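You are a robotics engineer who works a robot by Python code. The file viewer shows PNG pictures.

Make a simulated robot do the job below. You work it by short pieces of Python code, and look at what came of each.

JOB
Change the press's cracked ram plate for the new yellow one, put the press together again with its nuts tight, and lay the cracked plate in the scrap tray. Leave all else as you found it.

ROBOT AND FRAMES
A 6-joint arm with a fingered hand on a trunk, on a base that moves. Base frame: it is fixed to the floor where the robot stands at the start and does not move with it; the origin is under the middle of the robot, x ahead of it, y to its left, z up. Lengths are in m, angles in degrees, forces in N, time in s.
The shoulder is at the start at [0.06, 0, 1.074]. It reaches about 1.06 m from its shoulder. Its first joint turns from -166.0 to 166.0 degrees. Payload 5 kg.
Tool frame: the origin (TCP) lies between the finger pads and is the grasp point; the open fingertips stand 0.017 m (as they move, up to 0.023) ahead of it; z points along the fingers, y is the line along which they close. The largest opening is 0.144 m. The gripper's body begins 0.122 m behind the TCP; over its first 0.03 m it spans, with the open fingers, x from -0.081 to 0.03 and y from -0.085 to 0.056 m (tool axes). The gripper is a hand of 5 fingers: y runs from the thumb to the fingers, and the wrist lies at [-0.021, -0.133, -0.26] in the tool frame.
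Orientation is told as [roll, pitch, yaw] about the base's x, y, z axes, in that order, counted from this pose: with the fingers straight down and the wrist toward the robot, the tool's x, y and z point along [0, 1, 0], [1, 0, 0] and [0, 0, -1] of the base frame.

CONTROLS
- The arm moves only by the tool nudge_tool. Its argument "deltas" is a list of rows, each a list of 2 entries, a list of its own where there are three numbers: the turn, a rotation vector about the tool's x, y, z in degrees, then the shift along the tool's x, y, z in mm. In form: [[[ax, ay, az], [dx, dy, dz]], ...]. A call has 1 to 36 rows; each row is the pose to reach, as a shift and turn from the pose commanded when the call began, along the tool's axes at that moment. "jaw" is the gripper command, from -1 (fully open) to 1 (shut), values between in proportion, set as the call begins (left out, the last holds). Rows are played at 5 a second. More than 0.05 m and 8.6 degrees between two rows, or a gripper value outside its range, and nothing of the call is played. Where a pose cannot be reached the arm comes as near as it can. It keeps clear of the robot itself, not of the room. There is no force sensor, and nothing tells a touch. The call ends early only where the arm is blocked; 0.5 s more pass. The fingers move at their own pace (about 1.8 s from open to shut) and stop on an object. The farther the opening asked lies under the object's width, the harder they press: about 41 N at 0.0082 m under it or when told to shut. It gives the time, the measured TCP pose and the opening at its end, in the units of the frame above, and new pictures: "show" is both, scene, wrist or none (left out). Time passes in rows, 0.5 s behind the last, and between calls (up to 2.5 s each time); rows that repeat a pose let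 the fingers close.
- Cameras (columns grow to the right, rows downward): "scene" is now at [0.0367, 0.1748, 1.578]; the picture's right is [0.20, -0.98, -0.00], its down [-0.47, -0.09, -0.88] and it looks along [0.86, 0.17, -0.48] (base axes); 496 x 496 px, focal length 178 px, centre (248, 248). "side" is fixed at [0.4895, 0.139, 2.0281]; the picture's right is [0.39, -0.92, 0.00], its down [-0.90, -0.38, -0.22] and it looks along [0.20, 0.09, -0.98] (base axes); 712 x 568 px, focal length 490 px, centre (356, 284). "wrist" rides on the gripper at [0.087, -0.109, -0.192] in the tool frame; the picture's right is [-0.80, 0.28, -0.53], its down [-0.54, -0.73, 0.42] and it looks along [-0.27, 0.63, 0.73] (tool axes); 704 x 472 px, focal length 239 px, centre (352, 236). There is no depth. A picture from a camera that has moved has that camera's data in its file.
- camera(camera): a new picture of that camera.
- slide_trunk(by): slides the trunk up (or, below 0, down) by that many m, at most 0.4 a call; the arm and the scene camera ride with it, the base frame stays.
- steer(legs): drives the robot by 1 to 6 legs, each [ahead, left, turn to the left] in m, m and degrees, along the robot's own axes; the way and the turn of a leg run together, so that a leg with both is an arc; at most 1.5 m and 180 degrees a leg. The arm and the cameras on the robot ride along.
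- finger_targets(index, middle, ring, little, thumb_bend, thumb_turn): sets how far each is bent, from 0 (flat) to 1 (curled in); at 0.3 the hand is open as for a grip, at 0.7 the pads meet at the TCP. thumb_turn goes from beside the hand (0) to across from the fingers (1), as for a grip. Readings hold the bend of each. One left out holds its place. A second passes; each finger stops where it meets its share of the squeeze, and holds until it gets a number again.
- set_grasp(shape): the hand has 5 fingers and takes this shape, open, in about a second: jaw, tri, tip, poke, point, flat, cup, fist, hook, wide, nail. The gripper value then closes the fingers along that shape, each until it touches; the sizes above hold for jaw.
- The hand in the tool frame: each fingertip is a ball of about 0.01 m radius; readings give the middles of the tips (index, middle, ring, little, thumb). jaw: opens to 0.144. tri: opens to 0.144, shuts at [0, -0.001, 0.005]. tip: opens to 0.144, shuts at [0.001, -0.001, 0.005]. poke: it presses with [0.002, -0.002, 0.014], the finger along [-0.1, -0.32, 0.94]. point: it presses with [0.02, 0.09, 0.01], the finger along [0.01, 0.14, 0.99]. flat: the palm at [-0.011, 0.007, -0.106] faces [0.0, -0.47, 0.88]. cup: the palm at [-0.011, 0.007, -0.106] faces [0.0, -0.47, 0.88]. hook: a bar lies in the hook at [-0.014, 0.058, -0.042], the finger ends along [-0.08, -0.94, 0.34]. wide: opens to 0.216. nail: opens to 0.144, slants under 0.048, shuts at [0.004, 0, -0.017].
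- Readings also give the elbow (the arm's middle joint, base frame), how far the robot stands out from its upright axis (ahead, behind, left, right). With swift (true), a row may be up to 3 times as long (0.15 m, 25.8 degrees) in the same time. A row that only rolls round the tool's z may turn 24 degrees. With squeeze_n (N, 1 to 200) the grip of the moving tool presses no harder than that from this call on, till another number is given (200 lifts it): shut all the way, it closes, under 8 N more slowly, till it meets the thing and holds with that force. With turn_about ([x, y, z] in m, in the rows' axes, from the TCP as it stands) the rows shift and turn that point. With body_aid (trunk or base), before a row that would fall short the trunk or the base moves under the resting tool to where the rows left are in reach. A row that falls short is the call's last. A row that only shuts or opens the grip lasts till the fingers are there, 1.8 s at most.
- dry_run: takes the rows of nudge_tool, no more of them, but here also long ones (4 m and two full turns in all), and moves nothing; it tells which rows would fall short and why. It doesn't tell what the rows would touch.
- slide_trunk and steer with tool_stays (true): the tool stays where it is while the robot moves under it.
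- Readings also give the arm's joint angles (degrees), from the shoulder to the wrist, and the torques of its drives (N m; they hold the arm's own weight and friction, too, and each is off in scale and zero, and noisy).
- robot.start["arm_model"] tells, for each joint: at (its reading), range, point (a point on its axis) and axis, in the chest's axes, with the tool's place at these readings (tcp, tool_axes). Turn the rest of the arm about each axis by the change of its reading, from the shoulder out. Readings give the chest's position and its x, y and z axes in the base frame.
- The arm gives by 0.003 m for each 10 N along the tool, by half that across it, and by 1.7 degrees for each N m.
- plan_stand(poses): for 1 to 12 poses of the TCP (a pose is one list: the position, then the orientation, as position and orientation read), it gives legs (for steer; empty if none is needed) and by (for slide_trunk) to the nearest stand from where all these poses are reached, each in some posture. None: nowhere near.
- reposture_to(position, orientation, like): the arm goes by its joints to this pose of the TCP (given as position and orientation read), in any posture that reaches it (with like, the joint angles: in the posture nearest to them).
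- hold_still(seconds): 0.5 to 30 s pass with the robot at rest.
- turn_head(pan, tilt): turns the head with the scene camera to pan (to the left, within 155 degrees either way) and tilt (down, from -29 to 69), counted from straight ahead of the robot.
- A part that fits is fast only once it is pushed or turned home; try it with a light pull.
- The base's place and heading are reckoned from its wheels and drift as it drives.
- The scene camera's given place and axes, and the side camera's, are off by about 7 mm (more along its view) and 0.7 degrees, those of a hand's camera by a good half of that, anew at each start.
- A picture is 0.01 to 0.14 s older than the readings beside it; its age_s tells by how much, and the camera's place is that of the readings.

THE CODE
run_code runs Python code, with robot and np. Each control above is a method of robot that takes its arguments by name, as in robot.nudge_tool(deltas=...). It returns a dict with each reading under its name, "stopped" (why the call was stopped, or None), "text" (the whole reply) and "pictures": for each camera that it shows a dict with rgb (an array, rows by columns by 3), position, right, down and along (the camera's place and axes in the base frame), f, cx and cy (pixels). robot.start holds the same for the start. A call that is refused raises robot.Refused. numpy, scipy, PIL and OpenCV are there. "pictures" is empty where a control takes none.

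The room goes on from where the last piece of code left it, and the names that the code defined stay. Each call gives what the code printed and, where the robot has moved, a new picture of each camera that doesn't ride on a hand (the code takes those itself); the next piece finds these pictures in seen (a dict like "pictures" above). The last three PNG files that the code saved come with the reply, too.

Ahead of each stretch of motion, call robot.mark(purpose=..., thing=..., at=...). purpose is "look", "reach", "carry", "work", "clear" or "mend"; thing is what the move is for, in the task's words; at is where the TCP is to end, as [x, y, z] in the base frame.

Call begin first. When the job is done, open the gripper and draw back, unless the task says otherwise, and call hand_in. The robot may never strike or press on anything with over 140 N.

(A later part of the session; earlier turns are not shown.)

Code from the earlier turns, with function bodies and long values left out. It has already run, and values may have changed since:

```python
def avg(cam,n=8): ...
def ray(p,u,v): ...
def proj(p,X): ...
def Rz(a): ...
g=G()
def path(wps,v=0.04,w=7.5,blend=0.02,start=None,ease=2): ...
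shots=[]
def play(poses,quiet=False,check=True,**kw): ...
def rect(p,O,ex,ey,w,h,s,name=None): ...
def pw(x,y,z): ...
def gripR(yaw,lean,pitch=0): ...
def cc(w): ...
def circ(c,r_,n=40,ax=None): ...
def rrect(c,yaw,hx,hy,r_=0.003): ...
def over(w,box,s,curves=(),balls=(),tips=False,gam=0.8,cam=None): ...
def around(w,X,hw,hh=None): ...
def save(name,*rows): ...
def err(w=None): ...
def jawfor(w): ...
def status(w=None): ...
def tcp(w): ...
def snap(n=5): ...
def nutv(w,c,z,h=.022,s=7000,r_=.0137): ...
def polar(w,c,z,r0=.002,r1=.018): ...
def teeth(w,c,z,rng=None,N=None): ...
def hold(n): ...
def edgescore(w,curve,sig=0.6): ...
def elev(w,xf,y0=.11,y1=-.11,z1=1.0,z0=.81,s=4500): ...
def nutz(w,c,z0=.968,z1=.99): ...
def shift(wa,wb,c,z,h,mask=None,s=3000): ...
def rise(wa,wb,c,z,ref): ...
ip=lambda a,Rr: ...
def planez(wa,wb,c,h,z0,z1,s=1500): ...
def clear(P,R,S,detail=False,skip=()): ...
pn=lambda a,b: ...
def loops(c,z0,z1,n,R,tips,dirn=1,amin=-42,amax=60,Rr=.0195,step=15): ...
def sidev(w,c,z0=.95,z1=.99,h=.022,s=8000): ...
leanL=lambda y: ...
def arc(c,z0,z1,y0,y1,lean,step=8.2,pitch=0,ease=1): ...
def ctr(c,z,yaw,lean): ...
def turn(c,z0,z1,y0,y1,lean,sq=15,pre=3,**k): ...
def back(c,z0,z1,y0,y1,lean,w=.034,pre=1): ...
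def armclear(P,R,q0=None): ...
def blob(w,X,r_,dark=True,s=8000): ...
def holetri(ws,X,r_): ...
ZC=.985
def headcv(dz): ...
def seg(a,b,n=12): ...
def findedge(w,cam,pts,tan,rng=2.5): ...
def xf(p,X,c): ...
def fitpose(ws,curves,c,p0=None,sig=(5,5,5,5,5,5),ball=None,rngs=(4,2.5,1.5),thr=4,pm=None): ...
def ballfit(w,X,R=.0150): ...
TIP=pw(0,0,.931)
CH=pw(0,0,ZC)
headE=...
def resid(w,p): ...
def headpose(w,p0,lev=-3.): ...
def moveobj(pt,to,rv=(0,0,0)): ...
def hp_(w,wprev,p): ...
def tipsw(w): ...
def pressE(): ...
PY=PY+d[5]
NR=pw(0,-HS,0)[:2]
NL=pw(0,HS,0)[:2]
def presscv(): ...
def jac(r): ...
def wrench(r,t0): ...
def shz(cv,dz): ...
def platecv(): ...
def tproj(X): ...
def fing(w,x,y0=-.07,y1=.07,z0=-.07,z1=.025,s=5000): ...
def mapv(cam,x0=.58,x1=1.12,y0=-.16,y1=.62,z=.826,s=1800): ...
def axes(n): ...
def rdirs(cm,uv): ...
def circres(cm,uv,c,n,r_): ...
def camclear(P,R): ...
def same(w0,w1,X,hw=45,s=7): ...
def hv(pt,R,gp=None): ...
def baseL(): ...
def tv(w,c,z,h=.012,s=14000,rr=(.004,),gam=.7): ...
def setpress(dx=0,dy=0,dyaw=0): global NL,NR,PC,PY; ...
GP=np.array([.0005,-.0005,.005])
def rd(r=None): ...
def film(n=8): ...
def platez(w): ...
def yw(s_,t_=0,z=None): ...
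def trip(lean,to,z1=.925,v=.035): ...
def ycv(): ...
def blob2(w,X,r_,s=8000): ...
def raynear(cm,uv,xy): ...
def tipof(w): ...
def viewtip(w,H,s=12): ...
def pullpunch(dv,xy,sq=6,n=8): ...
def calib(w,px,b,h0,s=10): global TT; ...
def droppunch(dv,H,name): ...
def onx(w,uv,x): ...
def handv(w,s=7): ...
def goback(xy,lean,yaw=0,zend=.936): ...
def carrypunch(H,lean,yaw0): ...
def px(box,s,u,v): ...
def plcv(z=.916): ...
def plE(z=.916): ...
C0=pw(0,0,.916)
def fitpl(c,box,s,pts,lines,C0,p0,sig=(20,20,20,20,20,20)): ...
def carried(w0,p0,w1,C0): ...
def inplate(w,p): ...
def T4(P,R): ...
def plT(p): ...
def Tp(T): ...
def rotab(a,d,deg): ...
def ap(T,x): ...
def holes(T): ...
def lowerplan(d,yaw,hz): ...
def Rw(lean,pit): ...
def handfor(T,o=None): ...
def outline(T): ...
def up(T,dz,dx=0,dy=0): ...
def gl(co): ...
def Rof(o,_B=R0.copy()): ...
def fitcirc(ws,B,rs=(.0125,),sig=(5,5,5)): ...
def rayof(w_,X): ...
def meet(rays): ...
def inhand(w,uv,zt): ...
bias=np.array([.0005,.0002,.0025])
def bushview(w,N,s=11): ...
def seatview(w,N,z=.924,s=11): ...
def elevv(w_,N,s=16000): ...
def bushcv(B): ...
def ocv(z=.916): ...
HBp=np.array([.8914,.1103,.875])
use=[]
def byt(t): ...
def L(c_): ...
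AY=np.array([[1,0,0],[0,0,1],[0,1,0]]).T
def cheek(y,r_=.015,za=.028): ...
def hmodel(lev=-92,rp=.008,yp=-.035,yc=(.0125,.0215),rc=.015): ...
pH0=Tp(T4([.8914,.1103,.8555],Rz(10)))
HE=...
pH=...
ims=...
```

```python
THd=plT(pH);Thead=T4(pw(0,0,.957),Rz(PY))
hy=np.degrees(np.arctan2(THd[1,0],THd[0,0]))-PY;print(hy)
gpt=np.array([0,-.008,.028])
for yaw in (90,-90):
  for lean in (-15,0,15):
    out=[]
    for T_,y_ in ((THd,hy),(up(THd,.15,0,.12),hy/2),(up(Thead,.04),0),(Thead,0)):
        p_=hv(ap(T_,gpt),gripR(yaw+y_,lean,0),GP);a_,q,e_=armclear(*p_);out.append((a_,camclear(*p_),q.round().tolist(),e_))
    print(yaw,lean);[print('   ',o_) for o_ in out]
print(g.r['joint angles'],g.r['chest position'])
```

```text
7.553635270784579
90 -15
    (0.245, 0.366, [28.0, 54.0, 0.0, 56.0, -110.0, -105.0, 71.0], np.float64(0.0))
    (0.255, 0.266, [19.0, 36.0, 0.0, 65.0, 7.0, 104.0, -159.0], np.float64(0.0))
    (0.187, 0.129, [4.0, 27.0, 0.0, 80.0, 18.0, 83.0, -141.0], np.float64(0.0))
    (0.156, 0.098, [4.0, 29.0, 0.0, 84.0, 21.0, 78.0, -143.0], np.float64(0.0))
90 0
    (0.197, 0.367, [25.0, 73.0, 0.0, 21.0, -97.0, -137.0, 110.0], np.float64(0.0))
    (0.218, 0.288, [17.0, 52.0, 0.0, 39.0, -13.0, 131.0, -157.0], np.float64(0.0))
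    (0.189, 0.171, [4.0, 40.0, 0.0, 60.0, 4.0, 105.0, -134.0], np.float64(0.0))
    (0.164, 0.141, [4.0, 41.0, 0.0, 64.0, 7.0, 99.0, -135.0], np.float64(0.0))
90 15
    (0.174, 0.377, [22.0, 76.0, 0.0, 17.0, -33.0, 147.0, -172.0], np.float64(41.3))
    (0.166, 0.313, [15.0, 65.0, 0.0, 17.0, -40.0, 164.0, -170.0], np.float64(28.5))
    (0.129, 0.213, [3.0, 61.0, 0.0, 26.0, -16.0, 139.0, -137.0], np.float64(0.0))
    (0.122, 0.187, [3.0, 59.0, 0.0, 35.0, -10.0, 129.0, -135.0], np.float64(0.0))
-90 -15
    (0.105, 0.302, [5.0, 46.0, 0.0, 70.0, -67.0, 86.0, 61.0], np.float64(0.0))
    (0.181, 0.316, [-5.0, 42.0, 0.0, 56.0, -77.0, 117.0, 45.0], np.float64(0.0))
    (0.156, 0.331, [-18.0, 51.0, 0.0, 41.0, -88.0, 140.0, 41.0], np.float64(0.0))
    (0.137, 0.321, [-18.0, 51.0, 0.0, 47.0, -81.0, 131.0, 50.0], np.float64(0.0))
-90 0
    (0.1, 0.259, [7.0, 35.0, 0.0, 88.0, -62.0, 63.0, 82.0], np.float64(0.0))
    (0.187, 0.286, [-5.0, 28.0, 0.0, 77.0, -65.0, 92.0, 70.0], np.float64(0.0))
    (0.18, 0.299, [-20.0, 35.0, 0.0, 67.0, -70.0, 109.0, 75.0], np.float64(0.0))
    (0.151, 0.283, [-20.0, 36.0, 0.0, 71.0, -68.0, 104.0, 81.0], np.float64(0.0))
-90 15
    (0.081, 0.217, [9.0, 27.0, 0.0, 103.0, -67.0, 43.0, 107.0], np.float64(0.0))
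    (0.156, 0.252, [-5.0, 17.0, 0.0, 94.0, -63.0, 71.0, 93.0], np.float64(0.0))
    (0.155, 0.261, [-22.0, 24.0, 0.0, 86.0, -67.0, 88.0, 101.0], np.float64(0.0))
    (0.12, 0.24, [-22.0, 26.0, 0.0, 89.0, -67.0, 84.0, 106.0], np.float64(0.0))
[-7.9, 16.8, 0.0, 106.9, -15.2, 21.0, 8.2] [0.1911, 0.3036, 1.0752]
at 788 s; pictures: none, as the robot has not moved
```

```python
gpt=np.array([-.0018,-.008,.0245]);Rh=gripR(hy-90,0,0);G_=ap(THd,gpt);print(G_)
robot.mark(purpose='reach',thing='press head',at=[*G_[:2],G_[2]+.005])
wps=[hv(pw(0,0,.992),gripR(-2,0,0),GP),hv([.888,.30,1.0],gripR(-28,0,0),GP),hv([G_[0],G_[1]+.02,.975],gripR(hy-84,0,0),GP),hv([*G_[:2],.925],Rh,GP)]
ps=path(wps,v=.03,w=7.5,blend=.016,ease=2)
print(min(armclear(*p)[0] for p in ps),min(camclear(*p) for p in ps),np.array([p[0]+p[1]@GP-bias for p in ps]).round(3).tolist())
play(ps,jaw=jawfor(.07),quiet=True);rd()
g.r=robot.set_grasp(shape='tip');rd()
w=snap(6);status()
HE2=[L(seg([.019,-.074,0],[.019,.074,0],30)),L(seg([-.019,.035,0],[-.019,.074,0])),L(seg([-.015,.078,0],[.015,.078,0])),L(circ([0,.062,0],.0047,16)),L(circ([0,-.062,0],.0047,16))]
save('a.png',over(w,around(w,G_,110,85),6,[xf(pH,c_,C0) for c_ in hmodel(-112,.0085,-.038)],tips=True))
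```

```text
[0.8918 0.105  0.8808]
0.076 0.09 [[0.887, 0.398, 0.947], [0.887, 0.398, 0.967], [0.887, 0.392, 0.99], [0.887, 0.367, 0.995], [0.887, 0.339, 0.997], [0.888, 0.312, 0.999], [0.888, 0.286, 0.998], [0.889, 0.26, 0.994], [0.889, 0.234, 0.991], [0.89, 0.207, 0.987], [0.891, 0.181, 0.983], [0.891, 0.155, 0.979], [0.892, 0.13, 0.974], [0.892, 0.116, 0.952], [0.892, 0.109, 0.934], [0.892, 0.105, 0.925]]
792.5 err [-0.3  1.3 -2.8] w 0.0689 gap 90.6 tipz [4.7 5.3 3.6] ring -0.079 tq [0.53, -38.22, -0.45, -22.76, -1.71, -0.47, -0.03]
793.4 err [-0.3  1.3 -2.7] w 0.1323 gap 163.0 tipz [  4.3 -60.6   3.2] ring -0.079 tq [0.99, -37.33, -0.35, -22.58, -1.55, -0.7, 0.0]
err [-1.94  1.39 -2.05] [ 0.12  0.03 -0.13] tips [0.0011, 0.0812, 0.0043] [-0.0004, -0.0818, 0.0032] mid [0.8903 0.1063 0.9267] dz -1.4 gap 163.0 ang -82.0 tq [0.99, -37.33, -0.35, -22.58, -1.55, -0.7, 0.0]
at 794 s; pictures: scene, side, a.png
```

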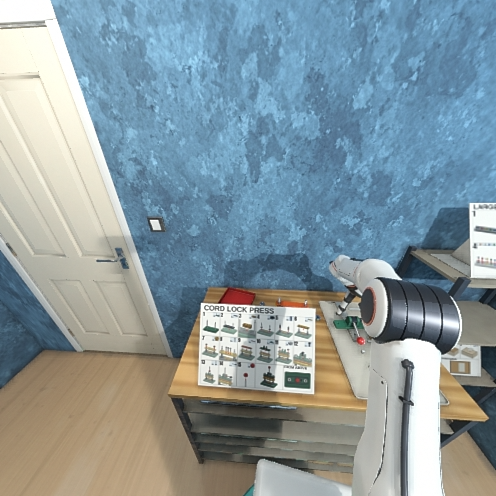

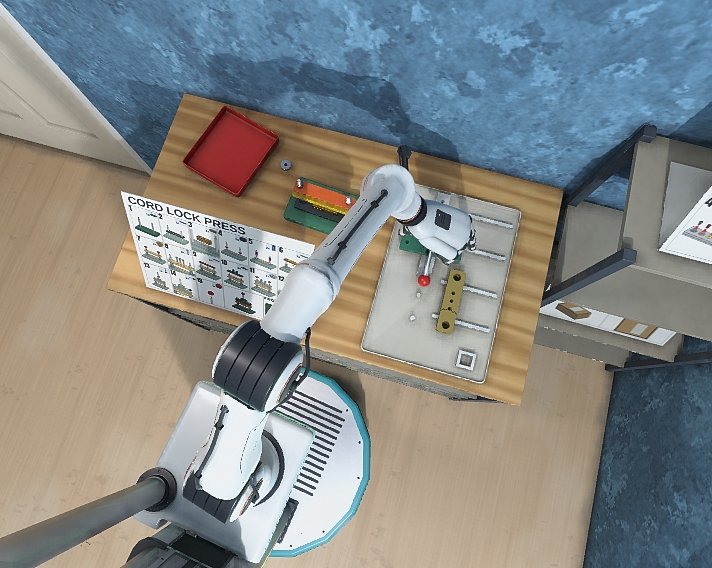

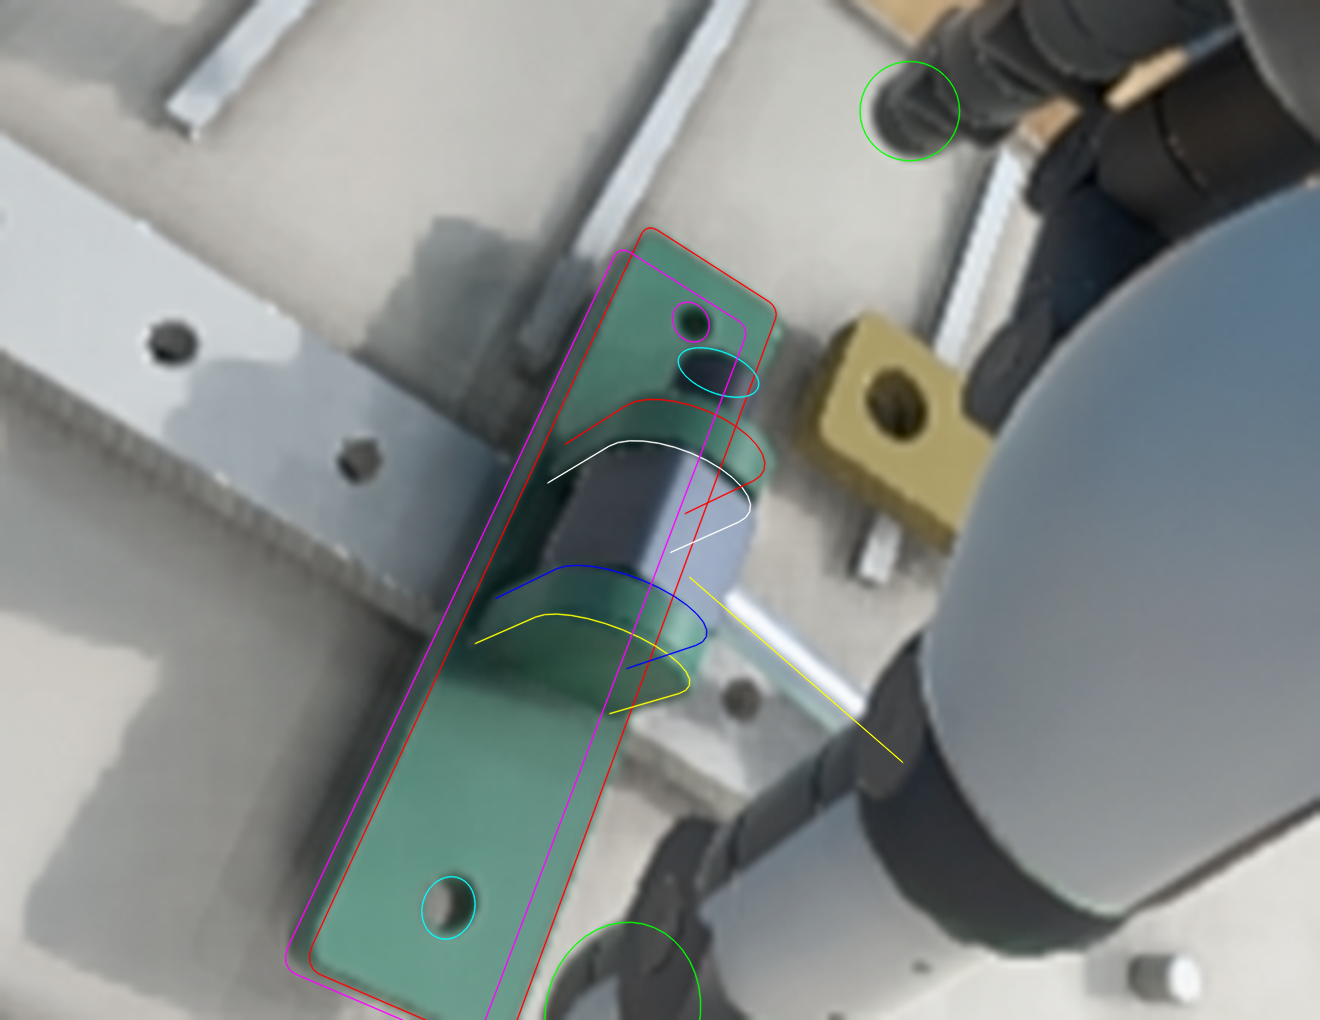

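```python
HE2=[L(seg([.019,-.074,0],[.019,-.03,0],14)),L(seg([.019,.03,0],[.019,.074,0],14)),L(seg([-.019,.035,0],[-.019,.06,0])),L(seg([-.019,-.05,0],[-.019,-.074,0],8)),L(seg([-.015,-.078,0],[.015,-.078,0])),L(circ([0,.062,0],.0047,16)),L(circ([0,-.062,0],.0047,16))]
pH2=fitpose([w],HE2,C0,p0=pH,sig=(2,2,1,.4,.4,2),rngs=(2,1.))[0];print((pH2-pH).round(2));pH=pH2;THd=plT(pH);Wh_=w
hy=np.degrees(np.arctan2(THd[1,0],THd[0,0]))-PY;Rh=gripR(hy-90,0,-.5);G_=ap(THd,gpt)
Pt,Rt=tcp(w);GT=np.array([.0003,-.0007,.0045])
tg=(G_-Rh@GT+(g.P-Pt)+[0,.0005,.0005],Rh)
play(path([(tg[0]+[0,0,.03],Rh),tg],v=.011,blend=.005,ease=2),jaw=jawfor(.071),squeeze_n=26,quiet=True);rd()
w=snap(4);status()
pH=fitpose([w],HE2,C0,p0=pH,sig=(1,1,.7,.4,.4,1),rngs=(2,1.))[0];print(inplate(w,pH))
save('a.png',over(w,around(w,G_,100,85),6,[xf(pH,c_,C0) for c_ in hmodel(-112,.0085,-.038)],tips=True))
```

```text
[-0.21 -0.4   0.15  0.41  0.31 -0.45]
795.4 err [-1.5 -2.  -1.8] w 0.0692 gap 90.7 tipz [  6.  -67.3   3.9] ring -0.0783 tq [0.39, -38.97, -0.58, -21.33, -1.56, -0.49, -0.1]
err [-1.46 -1.06 -2.14] [ 0.17  0.18 -0.14] tips [0.0003, 0.0448, 0.006] [0.0002, -0.0459, 0.0039] mid [0.8921 0.1023 0.8809] dz -1.6 gap 90.7 ang -83.0 tq [0.39, -38.97, -0.58, -21.33, -1.56, -0.49, -0.1]
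[[ -2.4 -55.4  24.4]
 [-15.6  -4.6  96.6]
 [-39.3   0.6 107.5]
 [-55.    3.1 115.5]
 [ -2.8  35.3  24.7]]
at 795 s; pictures: scene, side, a.png
```

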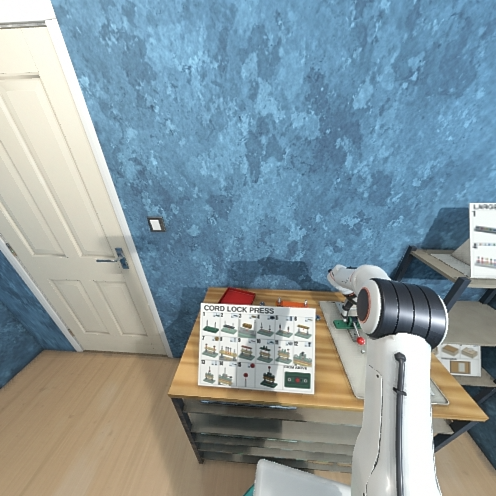

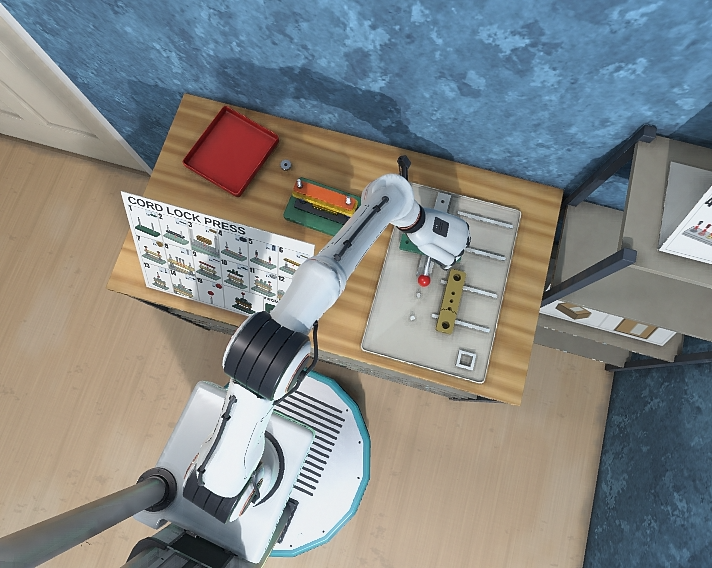

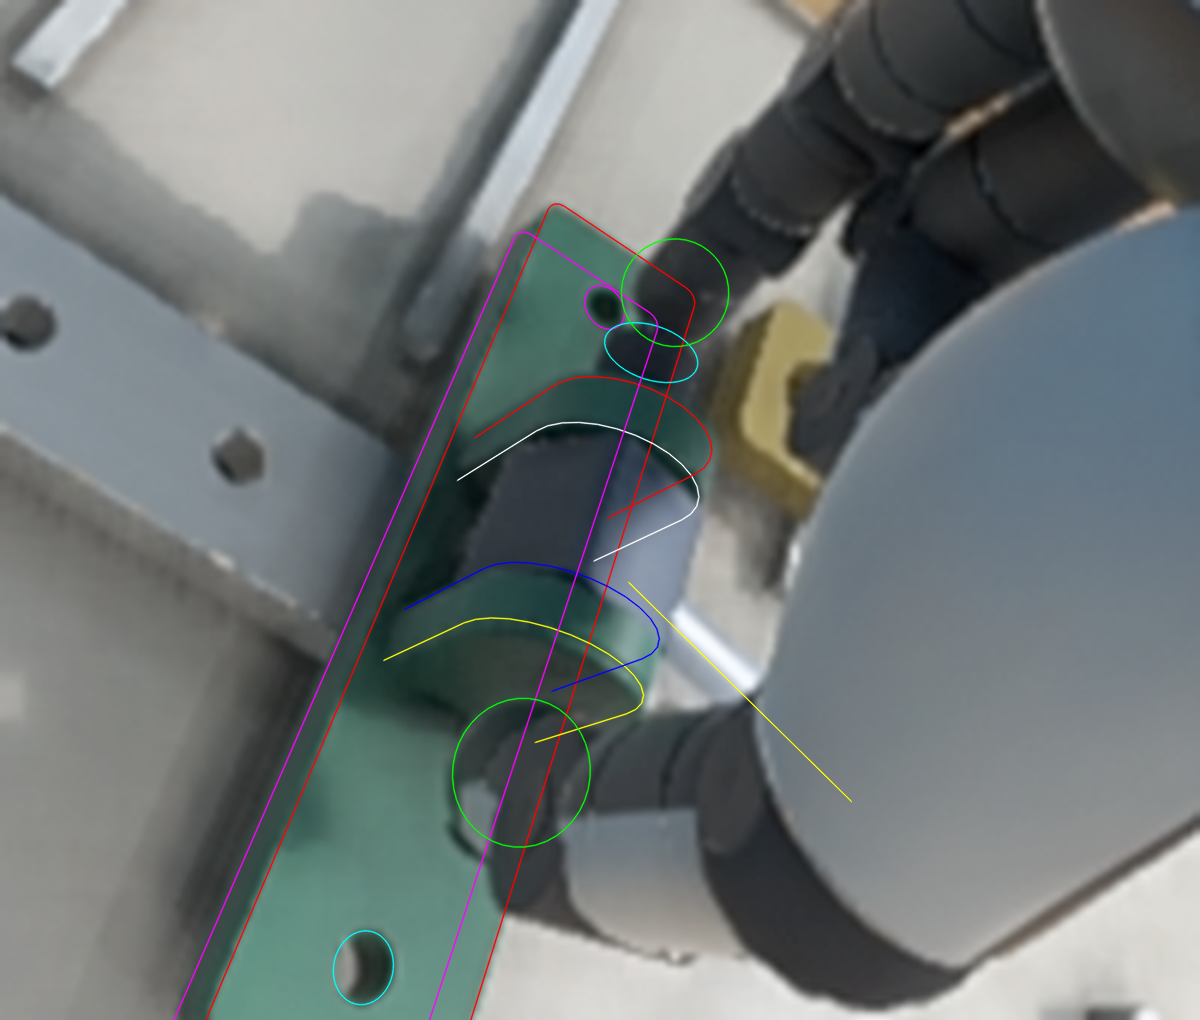

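```python
THd=plT(pH);P0=g.P+THd[:3,:3]@[.0006,.002,0]
play([(P0,g.R)]*8,jaw=jawfor(.046),squeeze_n=26,quiet=True);rd()
w=snap(4);status()
pH=fitpose([w],HE2[:3]+HE2[5:6],C0,p0=pH,sig=(1,1,.5,.4,.4,1),rngs=(2,1.))[0];print(inplate(w,pH))
save('a.png',over(w,around(w,G_,100,85),6,[xf(pH,c_,C0) for c_ in hmodel(-112,.0085,-.038)],tips=True))
```

```text
797.2 err [-0.8 -1.  -2. ] w 0.0507 gap 70.9 tipz [  4.8 -83.1   4. ] ring -0.093 tq [-0.26, -39.35, -0.16, -20.62, -1.34, -0.19, -0.08]
err [-0.17  0.2  -2.44] [ 0.1   0.09 -0.07] tips [0.0008, 0.0363, 0.0048] [-0.0003, -0.0346, 0.004] mid [0.8939 0.1042 0.8811] dz -0.3 gap 70.9 ang -82.1 tq [-0.26, -39.35, -0.16, -20.62, -1.34, -0.19, -0.08]
[[ -1.2 -44.3  25.2]
 [-14.8  -2.5 112. ]
 [-39.1   0.3 121.6]
 [-54.5   1.9 129.2]
 [ -2.5  26.6  24.3]]
at 797 s; pictures: scene, side, a.png
```

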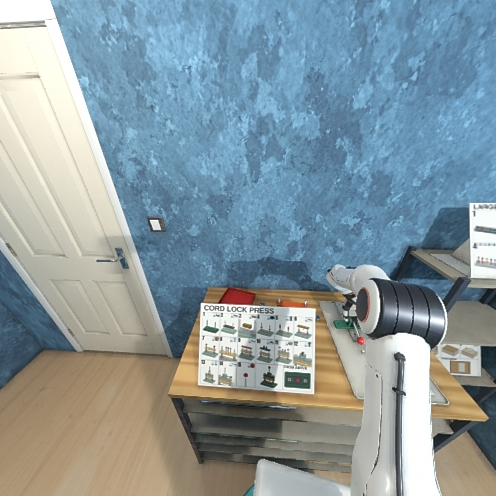

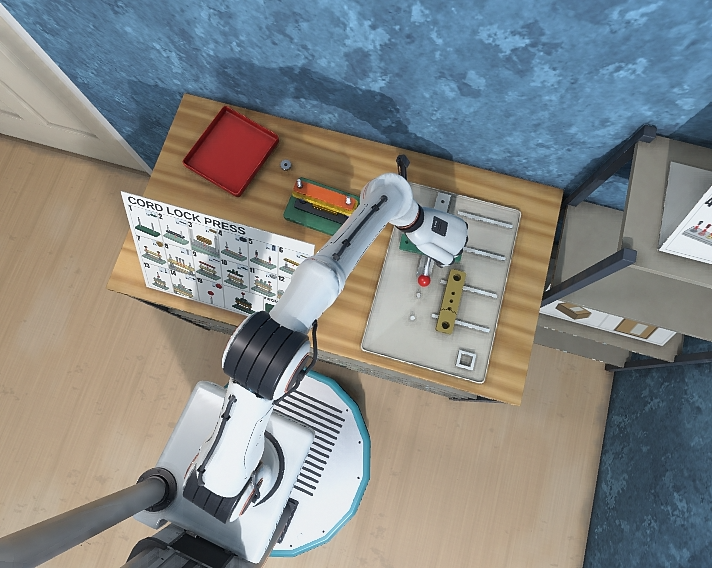

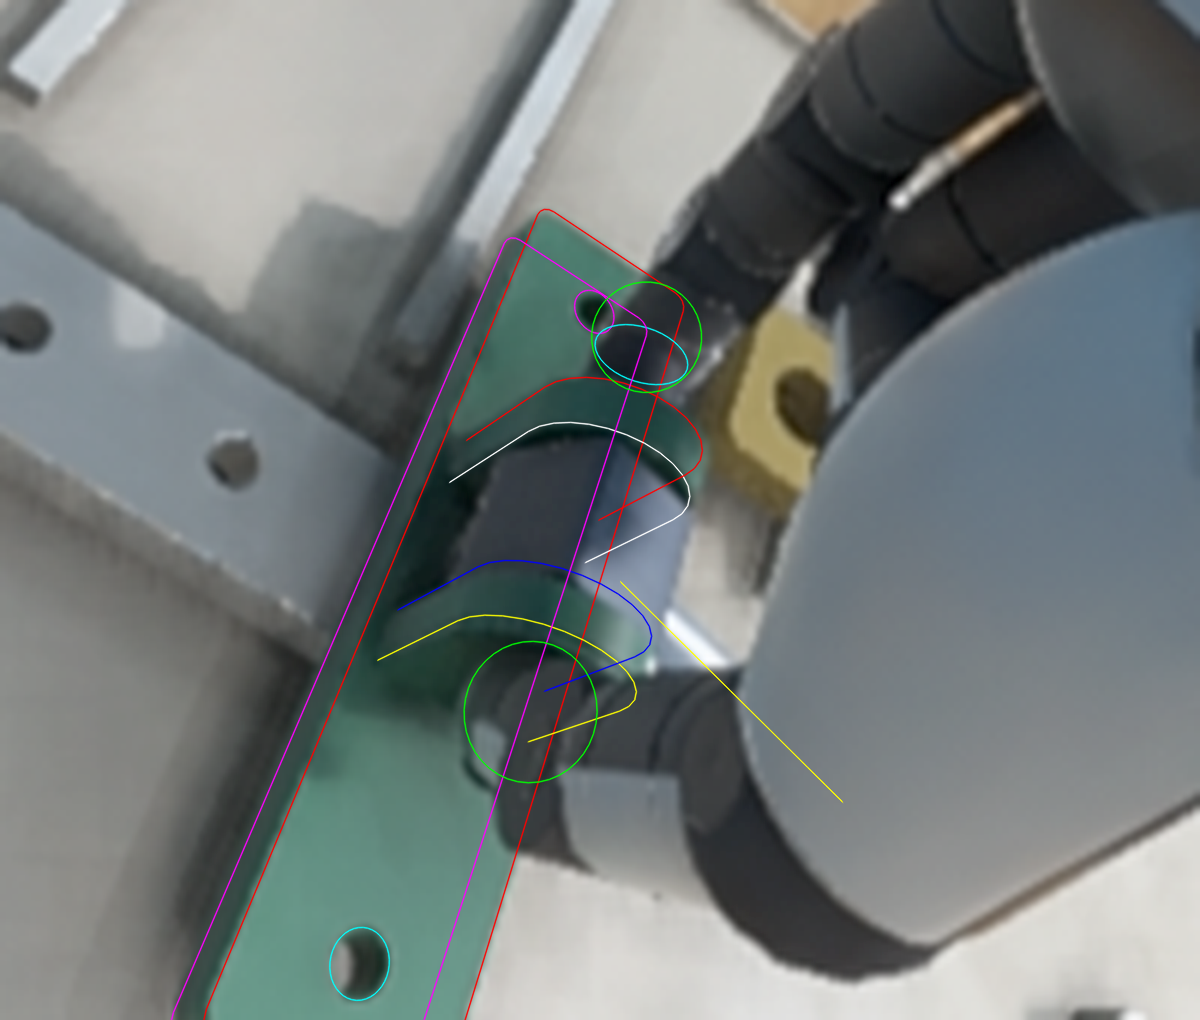

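```python
THd=plT(pH);REL=np.linalg.inv(T4(*tcp(w)))@THd
robot.mark(purpose='carry',thing='press head',at=[*pw(-.002,-.008,0)[:2],.987])
P0=g.P.copy()
play([(P0+[0,0,d*.001],g.R) for d in (.5,2,5,9,14,20,27,33,36)],jaw=jawfor(.040),quiet=True);rd()
w=snap(4);status()
p1=Tp(T4(*tcp(w))@REL)
HE3=HE2[:3]+HE2[5:6]+[L(seg([.019,-.074,-.014],[.019,-.03,-.014],12)),L(seg([.019,.03,-.014],[.019,.074,-.014],12)),L(seg([.015,-.078,0],[-.002,-.078,0],6))]
pH=fitpose([w],HE3,C0,p0=p1,sig=(2,2,2,2,4,2),rngs=(3,2,1.))[0];print((pH-p1).round(2),inplate(w,pH))
sd=avg('side',4)
save('a.png',[over(w,around(w,plT(pH)[:3,3]+[0,0,.02],100,85),5,[xf(pH,c_,C0) for c_ in hmodel(-135,.0085,-.038)],tips=True),over(sd,around(sd,plT(pH)[:3,3],50,50),6,[])])
```

```text
799.5 err [-0.4 -0.7 -2.1] w 0.0492 gap 69.4 tipz [  5.  -83.1   4. ] ring -0.093 tq [0.98, -46.4, -0.25, -29.33, -2.55, -0.78, 0.08]
err [-0.98 -1.47 -3.31] [ 0.03  0.14 -0.11] tips [0.0006, 0.0348, 0.005] [-0.0003, -0.0346, 0.004] mid [0.8929 0.1033 0.9162] dz -0.5 gap 69.4 ang -82.3 tq [0.98, -46.4, -0.25, -29.33, -2.55, -0.78, 0.08]
[ 1.3   1.09 -0.14  0.9   0.1  -0.1 ] [[ -2.8 -43.2  25.8]
 [-16.3  -1.6 112.2]
 [-40.6   1.3 121.8]
 [-56.    3.  129.3]
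 [ -4.   26.1  24. ]]
at 800 s; pictures: scene, side, a.png
```

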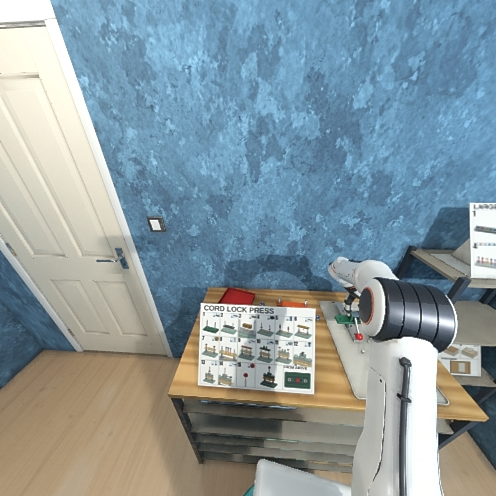

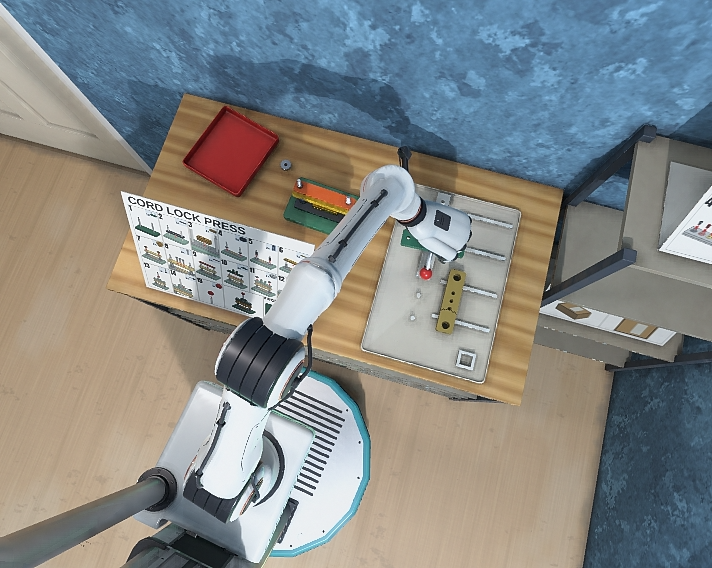

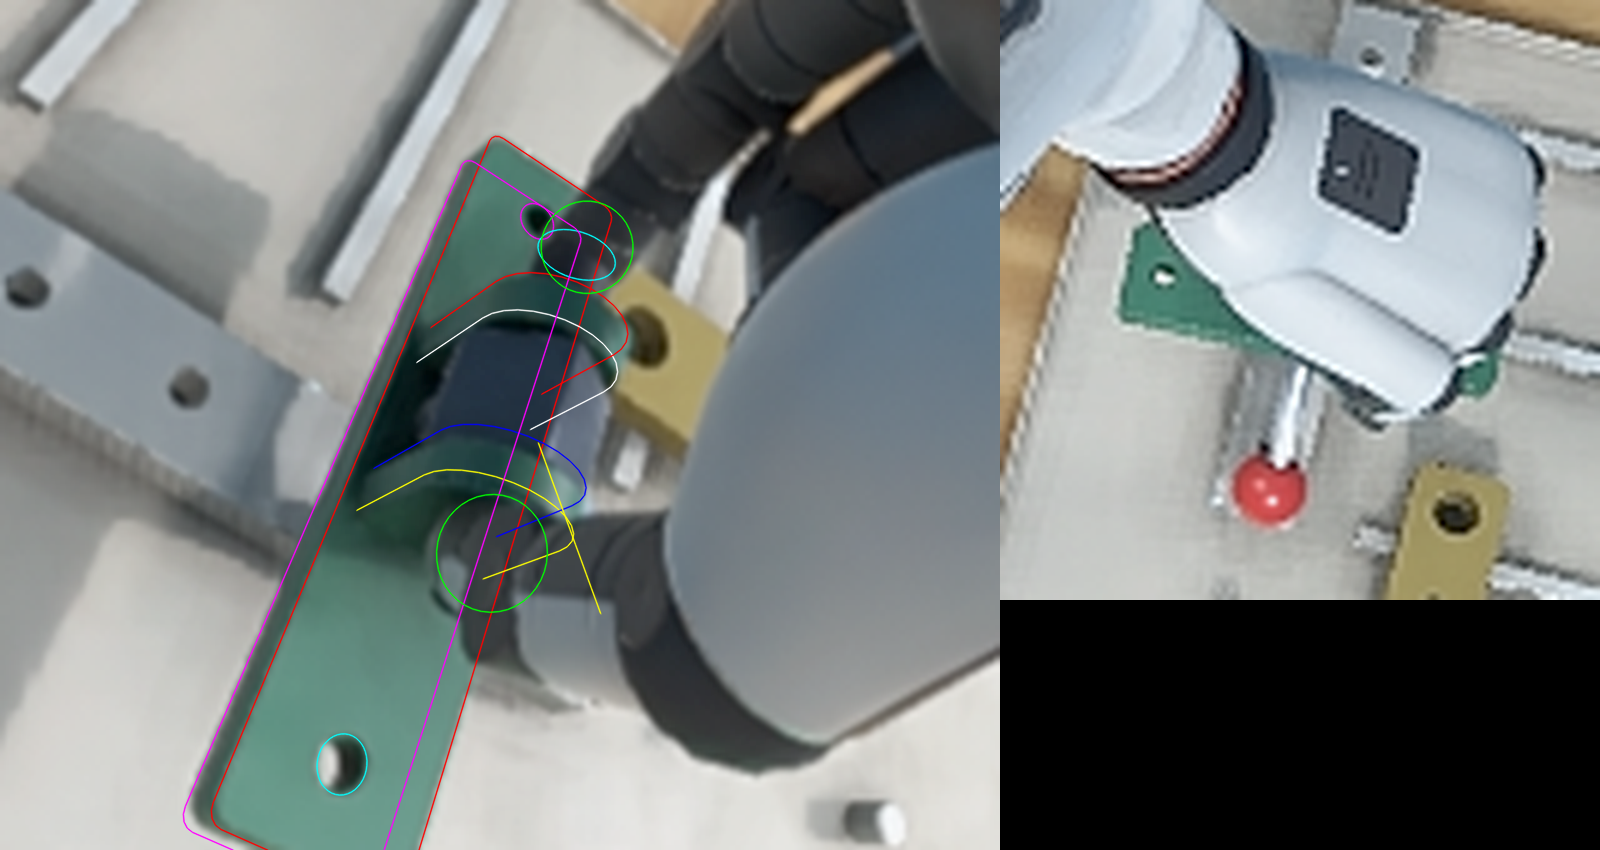

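```python
REL=np.linalg.inv(T4(*tcp(w)))@plT(p1+(pH-p1)*.8);off=np.array([.0008,0,.0028]);TH0=T4(*tcp(w))@REL
wps=[handfor(up(TH0,.055)),handfor(T4([.889,.24,1.005],Rz(7))),handfor(T4(pw(0,-.015,1.008),Rz(PY))),handfor(up(Thead,.042)),handfor(up(Thead,.029))]
ps=path(wps[:4],v=.024,w=5,blend=.02,ease=3)[:-1];ps+=path(wps[4:],v=.007,ease=1,start=ps[-1])
q=None
for p in ps:
    a_,q,e_=armclear(*p,q);print(a_,q.round(),(T4(*p)@REL)[:3,3].round(3))
play(ps,quiet=True);rd()
w=snap(6);status()
p1=Tp(T4(*tcp(w))@REL)
pH=fitpose([w],HE3,C0,p0=p1,sig=(2,2,2,2,4,2),rngs=(3,2,1.))[0];print(p1.round(2),pH.round(2),inplate(w,pH));print(holes(plT(pH)))
presscv2=[xf(np.array([0,0,17,0,0,0.]),c_,C0) for c_ in ocv()[:1]]+plcv()[:1]+[circ([*N_,z_],r_) for N_ in (NL,NR) for z_,r_ in((.966,.004),(.943,.006))]+[rrect(pw(0,0,.842),PY,.058,.099,.008)]
save('a.png',over(w,around(w,pw(0,0,.97),100,100),5.5,[xf(pH,c_,C0) for c_ in hmodel()[:3]]+presscv2,tips=True))
```

```text
0.122 [  6.  32.   0.  87. -62.  67.  78.] [0.895 0.114 0.901]
0.13 [  6.  31.   0.  86. -62.  69.  76.] [0.895 0.114 0.913]
0.142 [  6.  30.   0.  85. -62.  71.  74.] [0.895 0.113 0.931]
0.153 [  6.  29.   0.  84. -62.  73.  72.] [0.895 0.12  0.95 ]
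0.154 [  4.  28.   0.  84. -63.  76.  72.] [0.894 0.139 0.961]
0.155 [  1.  28.   0.  84. -64.  79.  73.] [0.893 0.16  0.971]
0.159 [ -1.  27.   0.  83. -65.  82.  73.] [0.892 0.181 0.981]
0.165 [ -3.  27.   0.  82. -66.  85.  74.] [0.891 0.203 0.991]
0.172 [ -5.  26.   0.  81. -67.  88.  74.] [0.89  0.224 1.001]
0.178 [ -7.  27.   0.  80. -68.  92.  74.] [0.89  0.246 1.007]
0.18 [-10.  27.   0.  79. -68.  94.  75.] [0.889 0.27  1.008]
0.181 [-12.  28.   0.  77. -69.  97.  75.] [0.889 0.293 1.009]
0.181 [-14.  29.   0.  76. -70. 100.  76.] [0.889 0.317 1.009]
0.182 [-16.  31.   0.  74. -71. 103.  76.] [0.889 0.341 1.01 ]
0.182 [-18.  32.   0.  71. -72. 106.  76.] [0.888 0.364 1.01 ]
0.18 [-20.  33.   0.  70. -72. 108.  76.] [0.888 0.381 1.008]
0.177 [-21.  34.   0.  69. -72. 109.  77.] [0.887 0.392 1.004]
0.175 [-21.  34.   0.  69. -72. 109.  77.] [0.887 0.393 1.002]
0.171 [-21.  35.   0.  70. -72. 108.  78.] [0.887 0.395 0.997]
0.167 [-21.  35.   0.  70. -72. 108.  78.] [0.887 0.396 0.991]
0.165 [-21.  35.   0.  70. -71. 107.  79.] [0.887 0.397 0.989]
805.1 err [-0.9  0.4 -0.8] w 0.0487 gap 69.3 tipz [  5.  -83.1   4. ] ring -0.093 tq [0.84, -47.03, -0.65, -27.92, -3.17, -0.97, 0.19]
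err [-1.49  0.19 -1.89] [0.05 0.13 0.24] tips [0.0006, 0.0348, 0.005] [0.001, -0.0345, 0.004] mid [0.8837 0.3888 1.0117] dz 1.5 gap 69.3 ang -89.9 tq [0.84, -47.03, -0.65, -27.92, -3.17, -0.97, 0.19]
[-0.79  0.23 70.91  0.05  0.13  0.24] [ 0.08  0.54 70.83  0.64 -0.69  0.09] [[ -2.9 -43.2  26.1]
 [-15.2  -1.  112.5]
 [-39.4   1.9 122.4]
 [-54.6   3.6 130.1]
 [ -3.   26.1  23.9]]
[[-0.0, 0.5, 987.5], [0.1, 0.7, 973.5], [0.2, 0.6, 986.2], [0.4, 0.7, 972.2]]
at 807 s; pictures: scene, side, a.png
```

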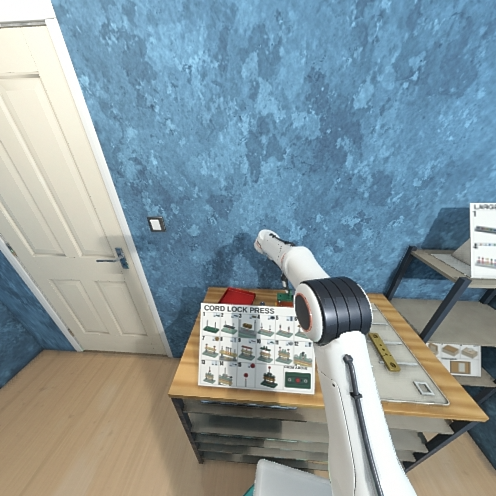

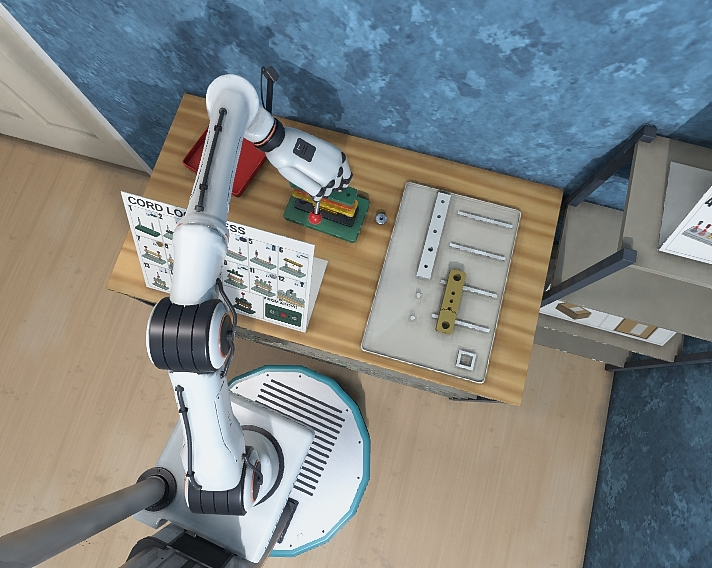

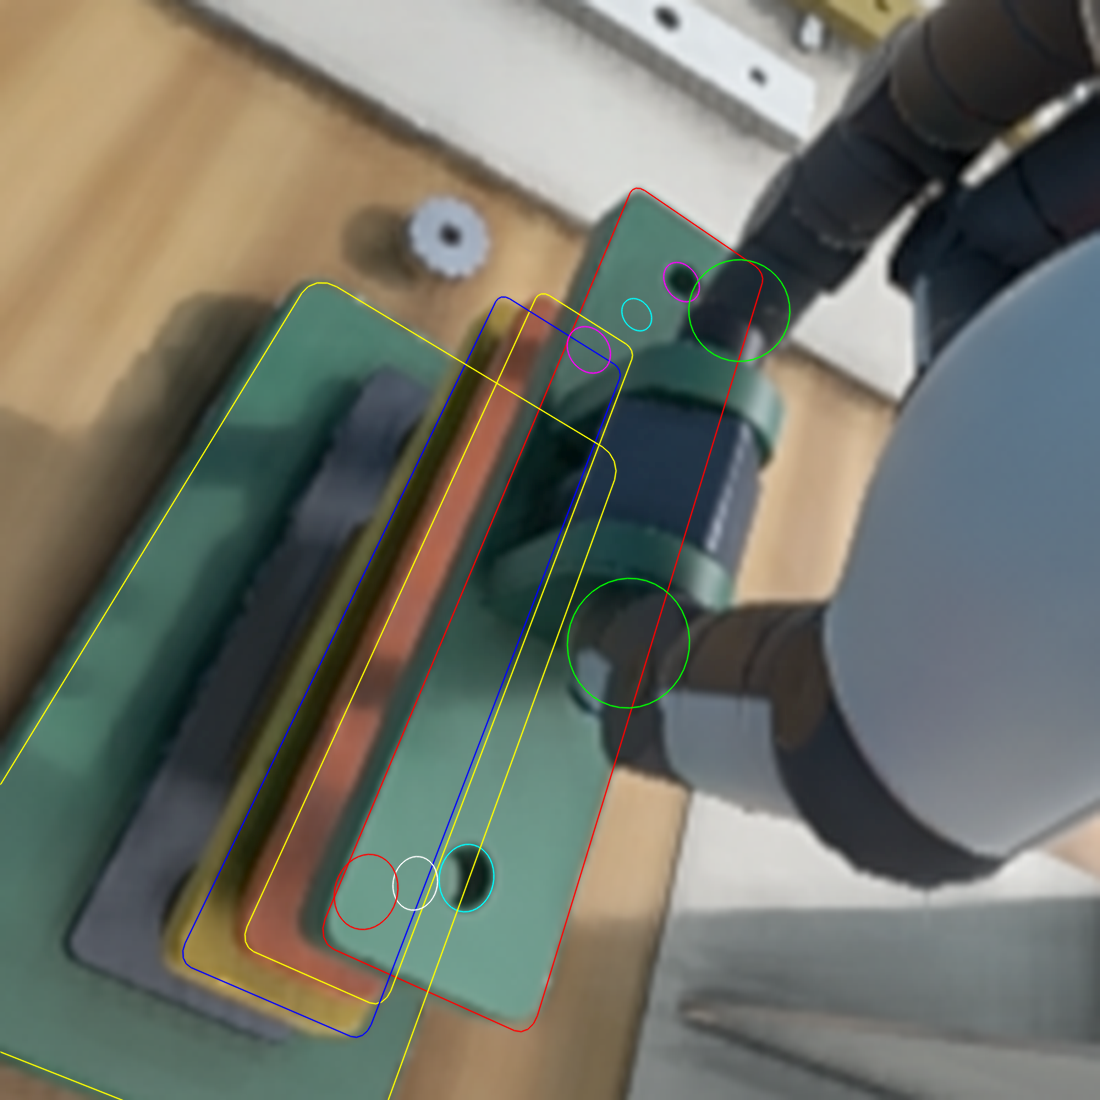

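```python
w=snap(8)
def regpress(w):
    PE=[seg(pw(.015,-.05,.925),pw(.015,.07,.925),30),seg(pw(.011,.076,.933),pw(-.008,.076,.933),10),seg(pw(.02,-.05,.902),pw(.02,.07,.902),30),seg(pw(.016,.08,.916),pw(-.012,.08,.916),10),seg(pw(.011,-.076,.933),pw(.007,-.076,.933),3)]
    return fitpose([w],PE,C0,sig=(2,2,.3,.05,.05,1),rngs=(2.5,1.5,1.)),PE
(pP,sdP,md),PE=regpress(w);print(pP.round(2),sdP.round(2),md)
p1=Tp(T4(*tcp(w))@REL)
pH,sdH,md=fitpose([w],HE3,C0,p0=p1,sig=(2,2,1,1.5,3,2),rngs=(3,2,1.));print(pH.round(2),sdH.round(2));print(holes(plT(pH)))
save('a.png',[over(w,around(w,pw(0,0.06,.96),40,35),11,[xf(pH,c_,C0) for c_ in HE3]+[xf(pP,c_,C0) for c_ in PE]),over(w,around(w,pw(0,-0.05,.96),40,35),11,[xf(pH,c_,C0) for c_ in HE3]+[xf(pP,c_,C0) for c_ in PE])])
```

```text
[ 0.19  1.69  0.03  0.   -0.01 -1.11] [0.21 0.15 0.29 0.05 0.05 0.24] 0.36801923329279085
[ 0.1   0.57 70.76  0.68 -0.72 -0.01] [0.24 0.31 0.68 0.45 0.72 0.19]
[[0.1, 0.6, 987.4], [0.3, 0.7, 973.4], [0.1, 0.6, 986.1], [0.3, 0.7, 972.1]]
at 808 s; pictures: a.png
```

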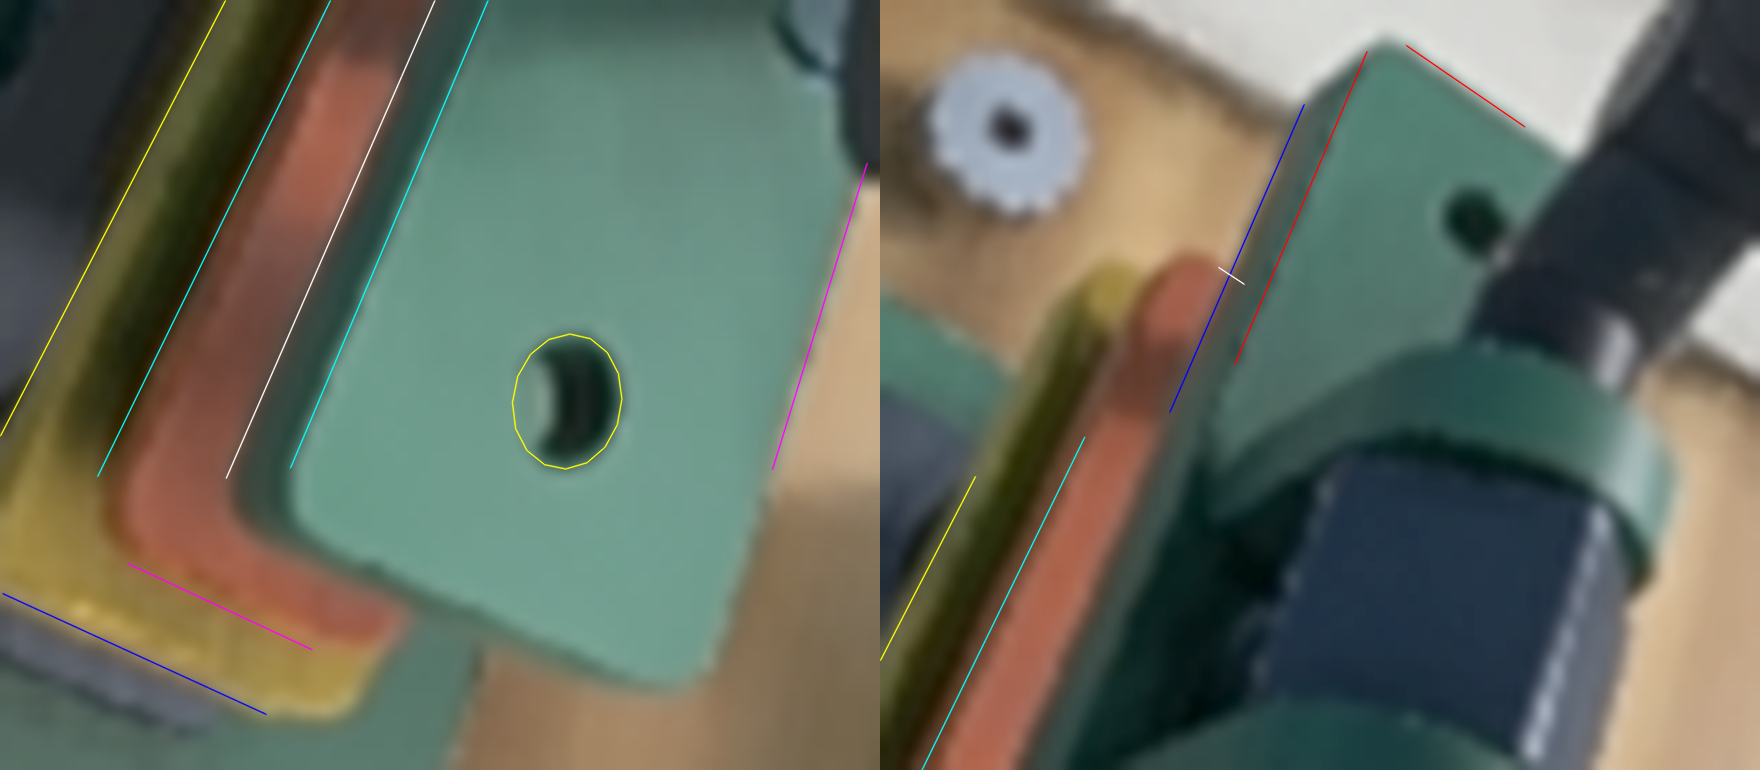

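```python
def strip(w,x0,z,y0=-.085,y1=.085,hw=.012,s=8000,gam=.6):
    im=rect(cc(w),pw(x0+hw,y1,z),-Rz(PY)[:,1],-Rz(PY)[:,0],y1-y0,2*hw,s);im=((im/255.)**gam*255).astype(np.uint8).copy();im[len(im)//2,::6]=(255,0,0);return im
save('a.png',strip(w,.019,.9728,hw=.008),strip(w,.019,.9868,hw=.008),strip(w,.015,.933,hw=.008),strip(w,.015,.925,hw=.008),strip(w,.02,.902,hw=.008),strip(w,.026,.85,hw=.008),strip(w,.058,.842,hw=.008))
for nm,sg in (('head bot',[seg(pw(.019,-.072,.9728),pw(.019,.07,.9728),50)]),('head top',[seg(pw(.019,-.072,.9868),pw(.019,-.035,.9868),14),seg(pw(.019,.03,.9868),pw(.019,.07,.9868),14)]),('or top',[seg(pw(.015,-.06,.933),pw(.015,.07,.933),50)]),('or bot',[seg(pw(.015,-.06,.925),pw(.015,.07,.925),50)]),('ye bot',[seg(pw(.02,-.07,.902),pw(.02,.07,.902),50)])):
    p_,sd_,md=fitpose([w],sg,C0,sig=(3,.01,.01,.01,.01,3),rngs=(2,1.5,1.));print(nm,p_[[0,5]].round(2),round(md,2))
```

```text
head bot [0.32 0.27] 0.11
head top [0.02 0.07] 0.1
or top [0.75 0.21] 0.18
or bot [-0.47 -1.38] 0.38
ye bot [ 0.87 -0.61] 0.11
at 808 s; pictures: a.png
```

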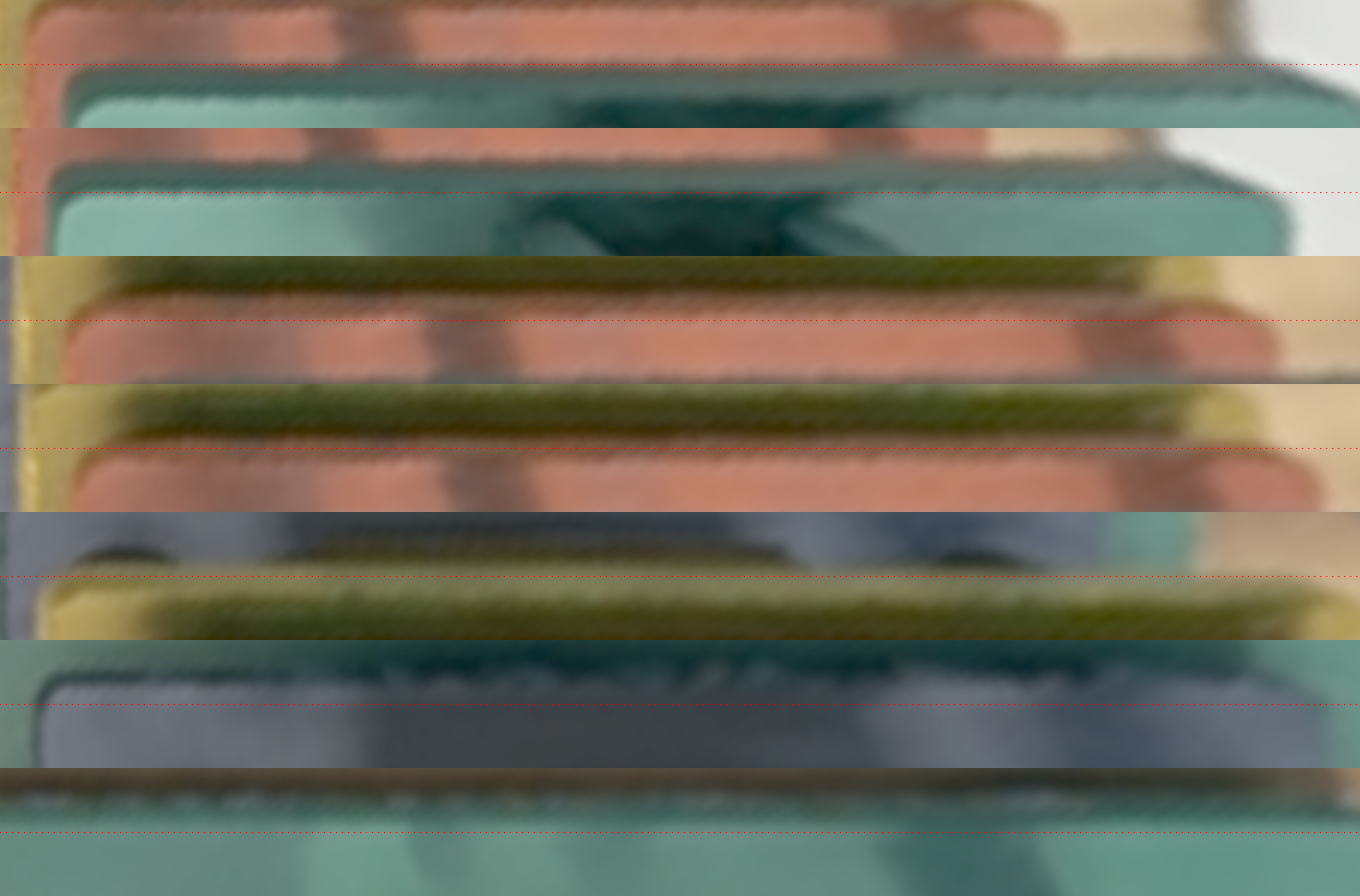

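```python
REL=np.linalg.inv(T4(*tcp(w)))@plT(pH)
ctr_=plT(pH)[:3,3];P1_,R1_=moveobj(ctr_,ctr_+[.0005,0,0],(-.4,0,0))
play([(P1_+[0,0,-d*.001],R1_) for d in (1.5,3.5,5.5,7.5,9.5,11.5,13)],quiet=True);rd()
w=snap(5);status()
p1=Tp(T4(*tcp(w))@REL)
pH,sdH,md=fitpose([w],HE3,C0,p0=p1,sig=(2,2,3,3,3,2),rngs=(3,2,1.));print(p1.round(2),pH.round(2));print(holes(plT(pH)));print(inplate(w,pH))
save('a.png',[over(w,around(w,pw(0,0.06,.96),40,35),10,[xf(pH,c_,C0) for c_ in HE3]+[circ([*NL,.966],.004)]),over(w,around(w,pw(0,-0.05,.96),40,35),10,[xf(pH,c_,C0) for c_ in HE3]+[circ([*NR,.966],.004)])])
```

```text
810.0 err [-1.7 -0.2 -1.5] w 0.0487 gap 70.3 tipz [  5.  -83.1   3.8] ring -0.093 tq [1.21, -47.62, -0.33, -26.97, -3.32, -0.69, 0.19]
err [-1.73  0.43 -1.65] [ 0.4   0.16 -0.22] tips [0.0006, 0.0348, 0.005] [0.0015, -0.0355, 0.0038] mid [0.8842 0.3898 0.9991] dz 1.4 gap 70.3 ang -90.7 tq [1.21, -47.62, -0.33, -26.97, -3.32, -0.69, 0.19]
[ 0.52  0.92 57.98  0.61 -0.7  -0.47] [ 1.76  1.73 57.43  1.48 -2.68 -0.69]
[[2.5, 1.7, 974.9], [3.1, 2.1, 960.9], [1.0, 1.7, 972.0], [1.7, 2.1, 958.0]]
[[ -3.1 -43.5  27.6]
 [-12.5  -0.3 113.7]
 [-36.3   2.6 124.5]
 [-51.3   4.4 132.7]
 [ -3.2  26.7  24.6]]
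at 810 s; pictures: scene, side, a.png
```

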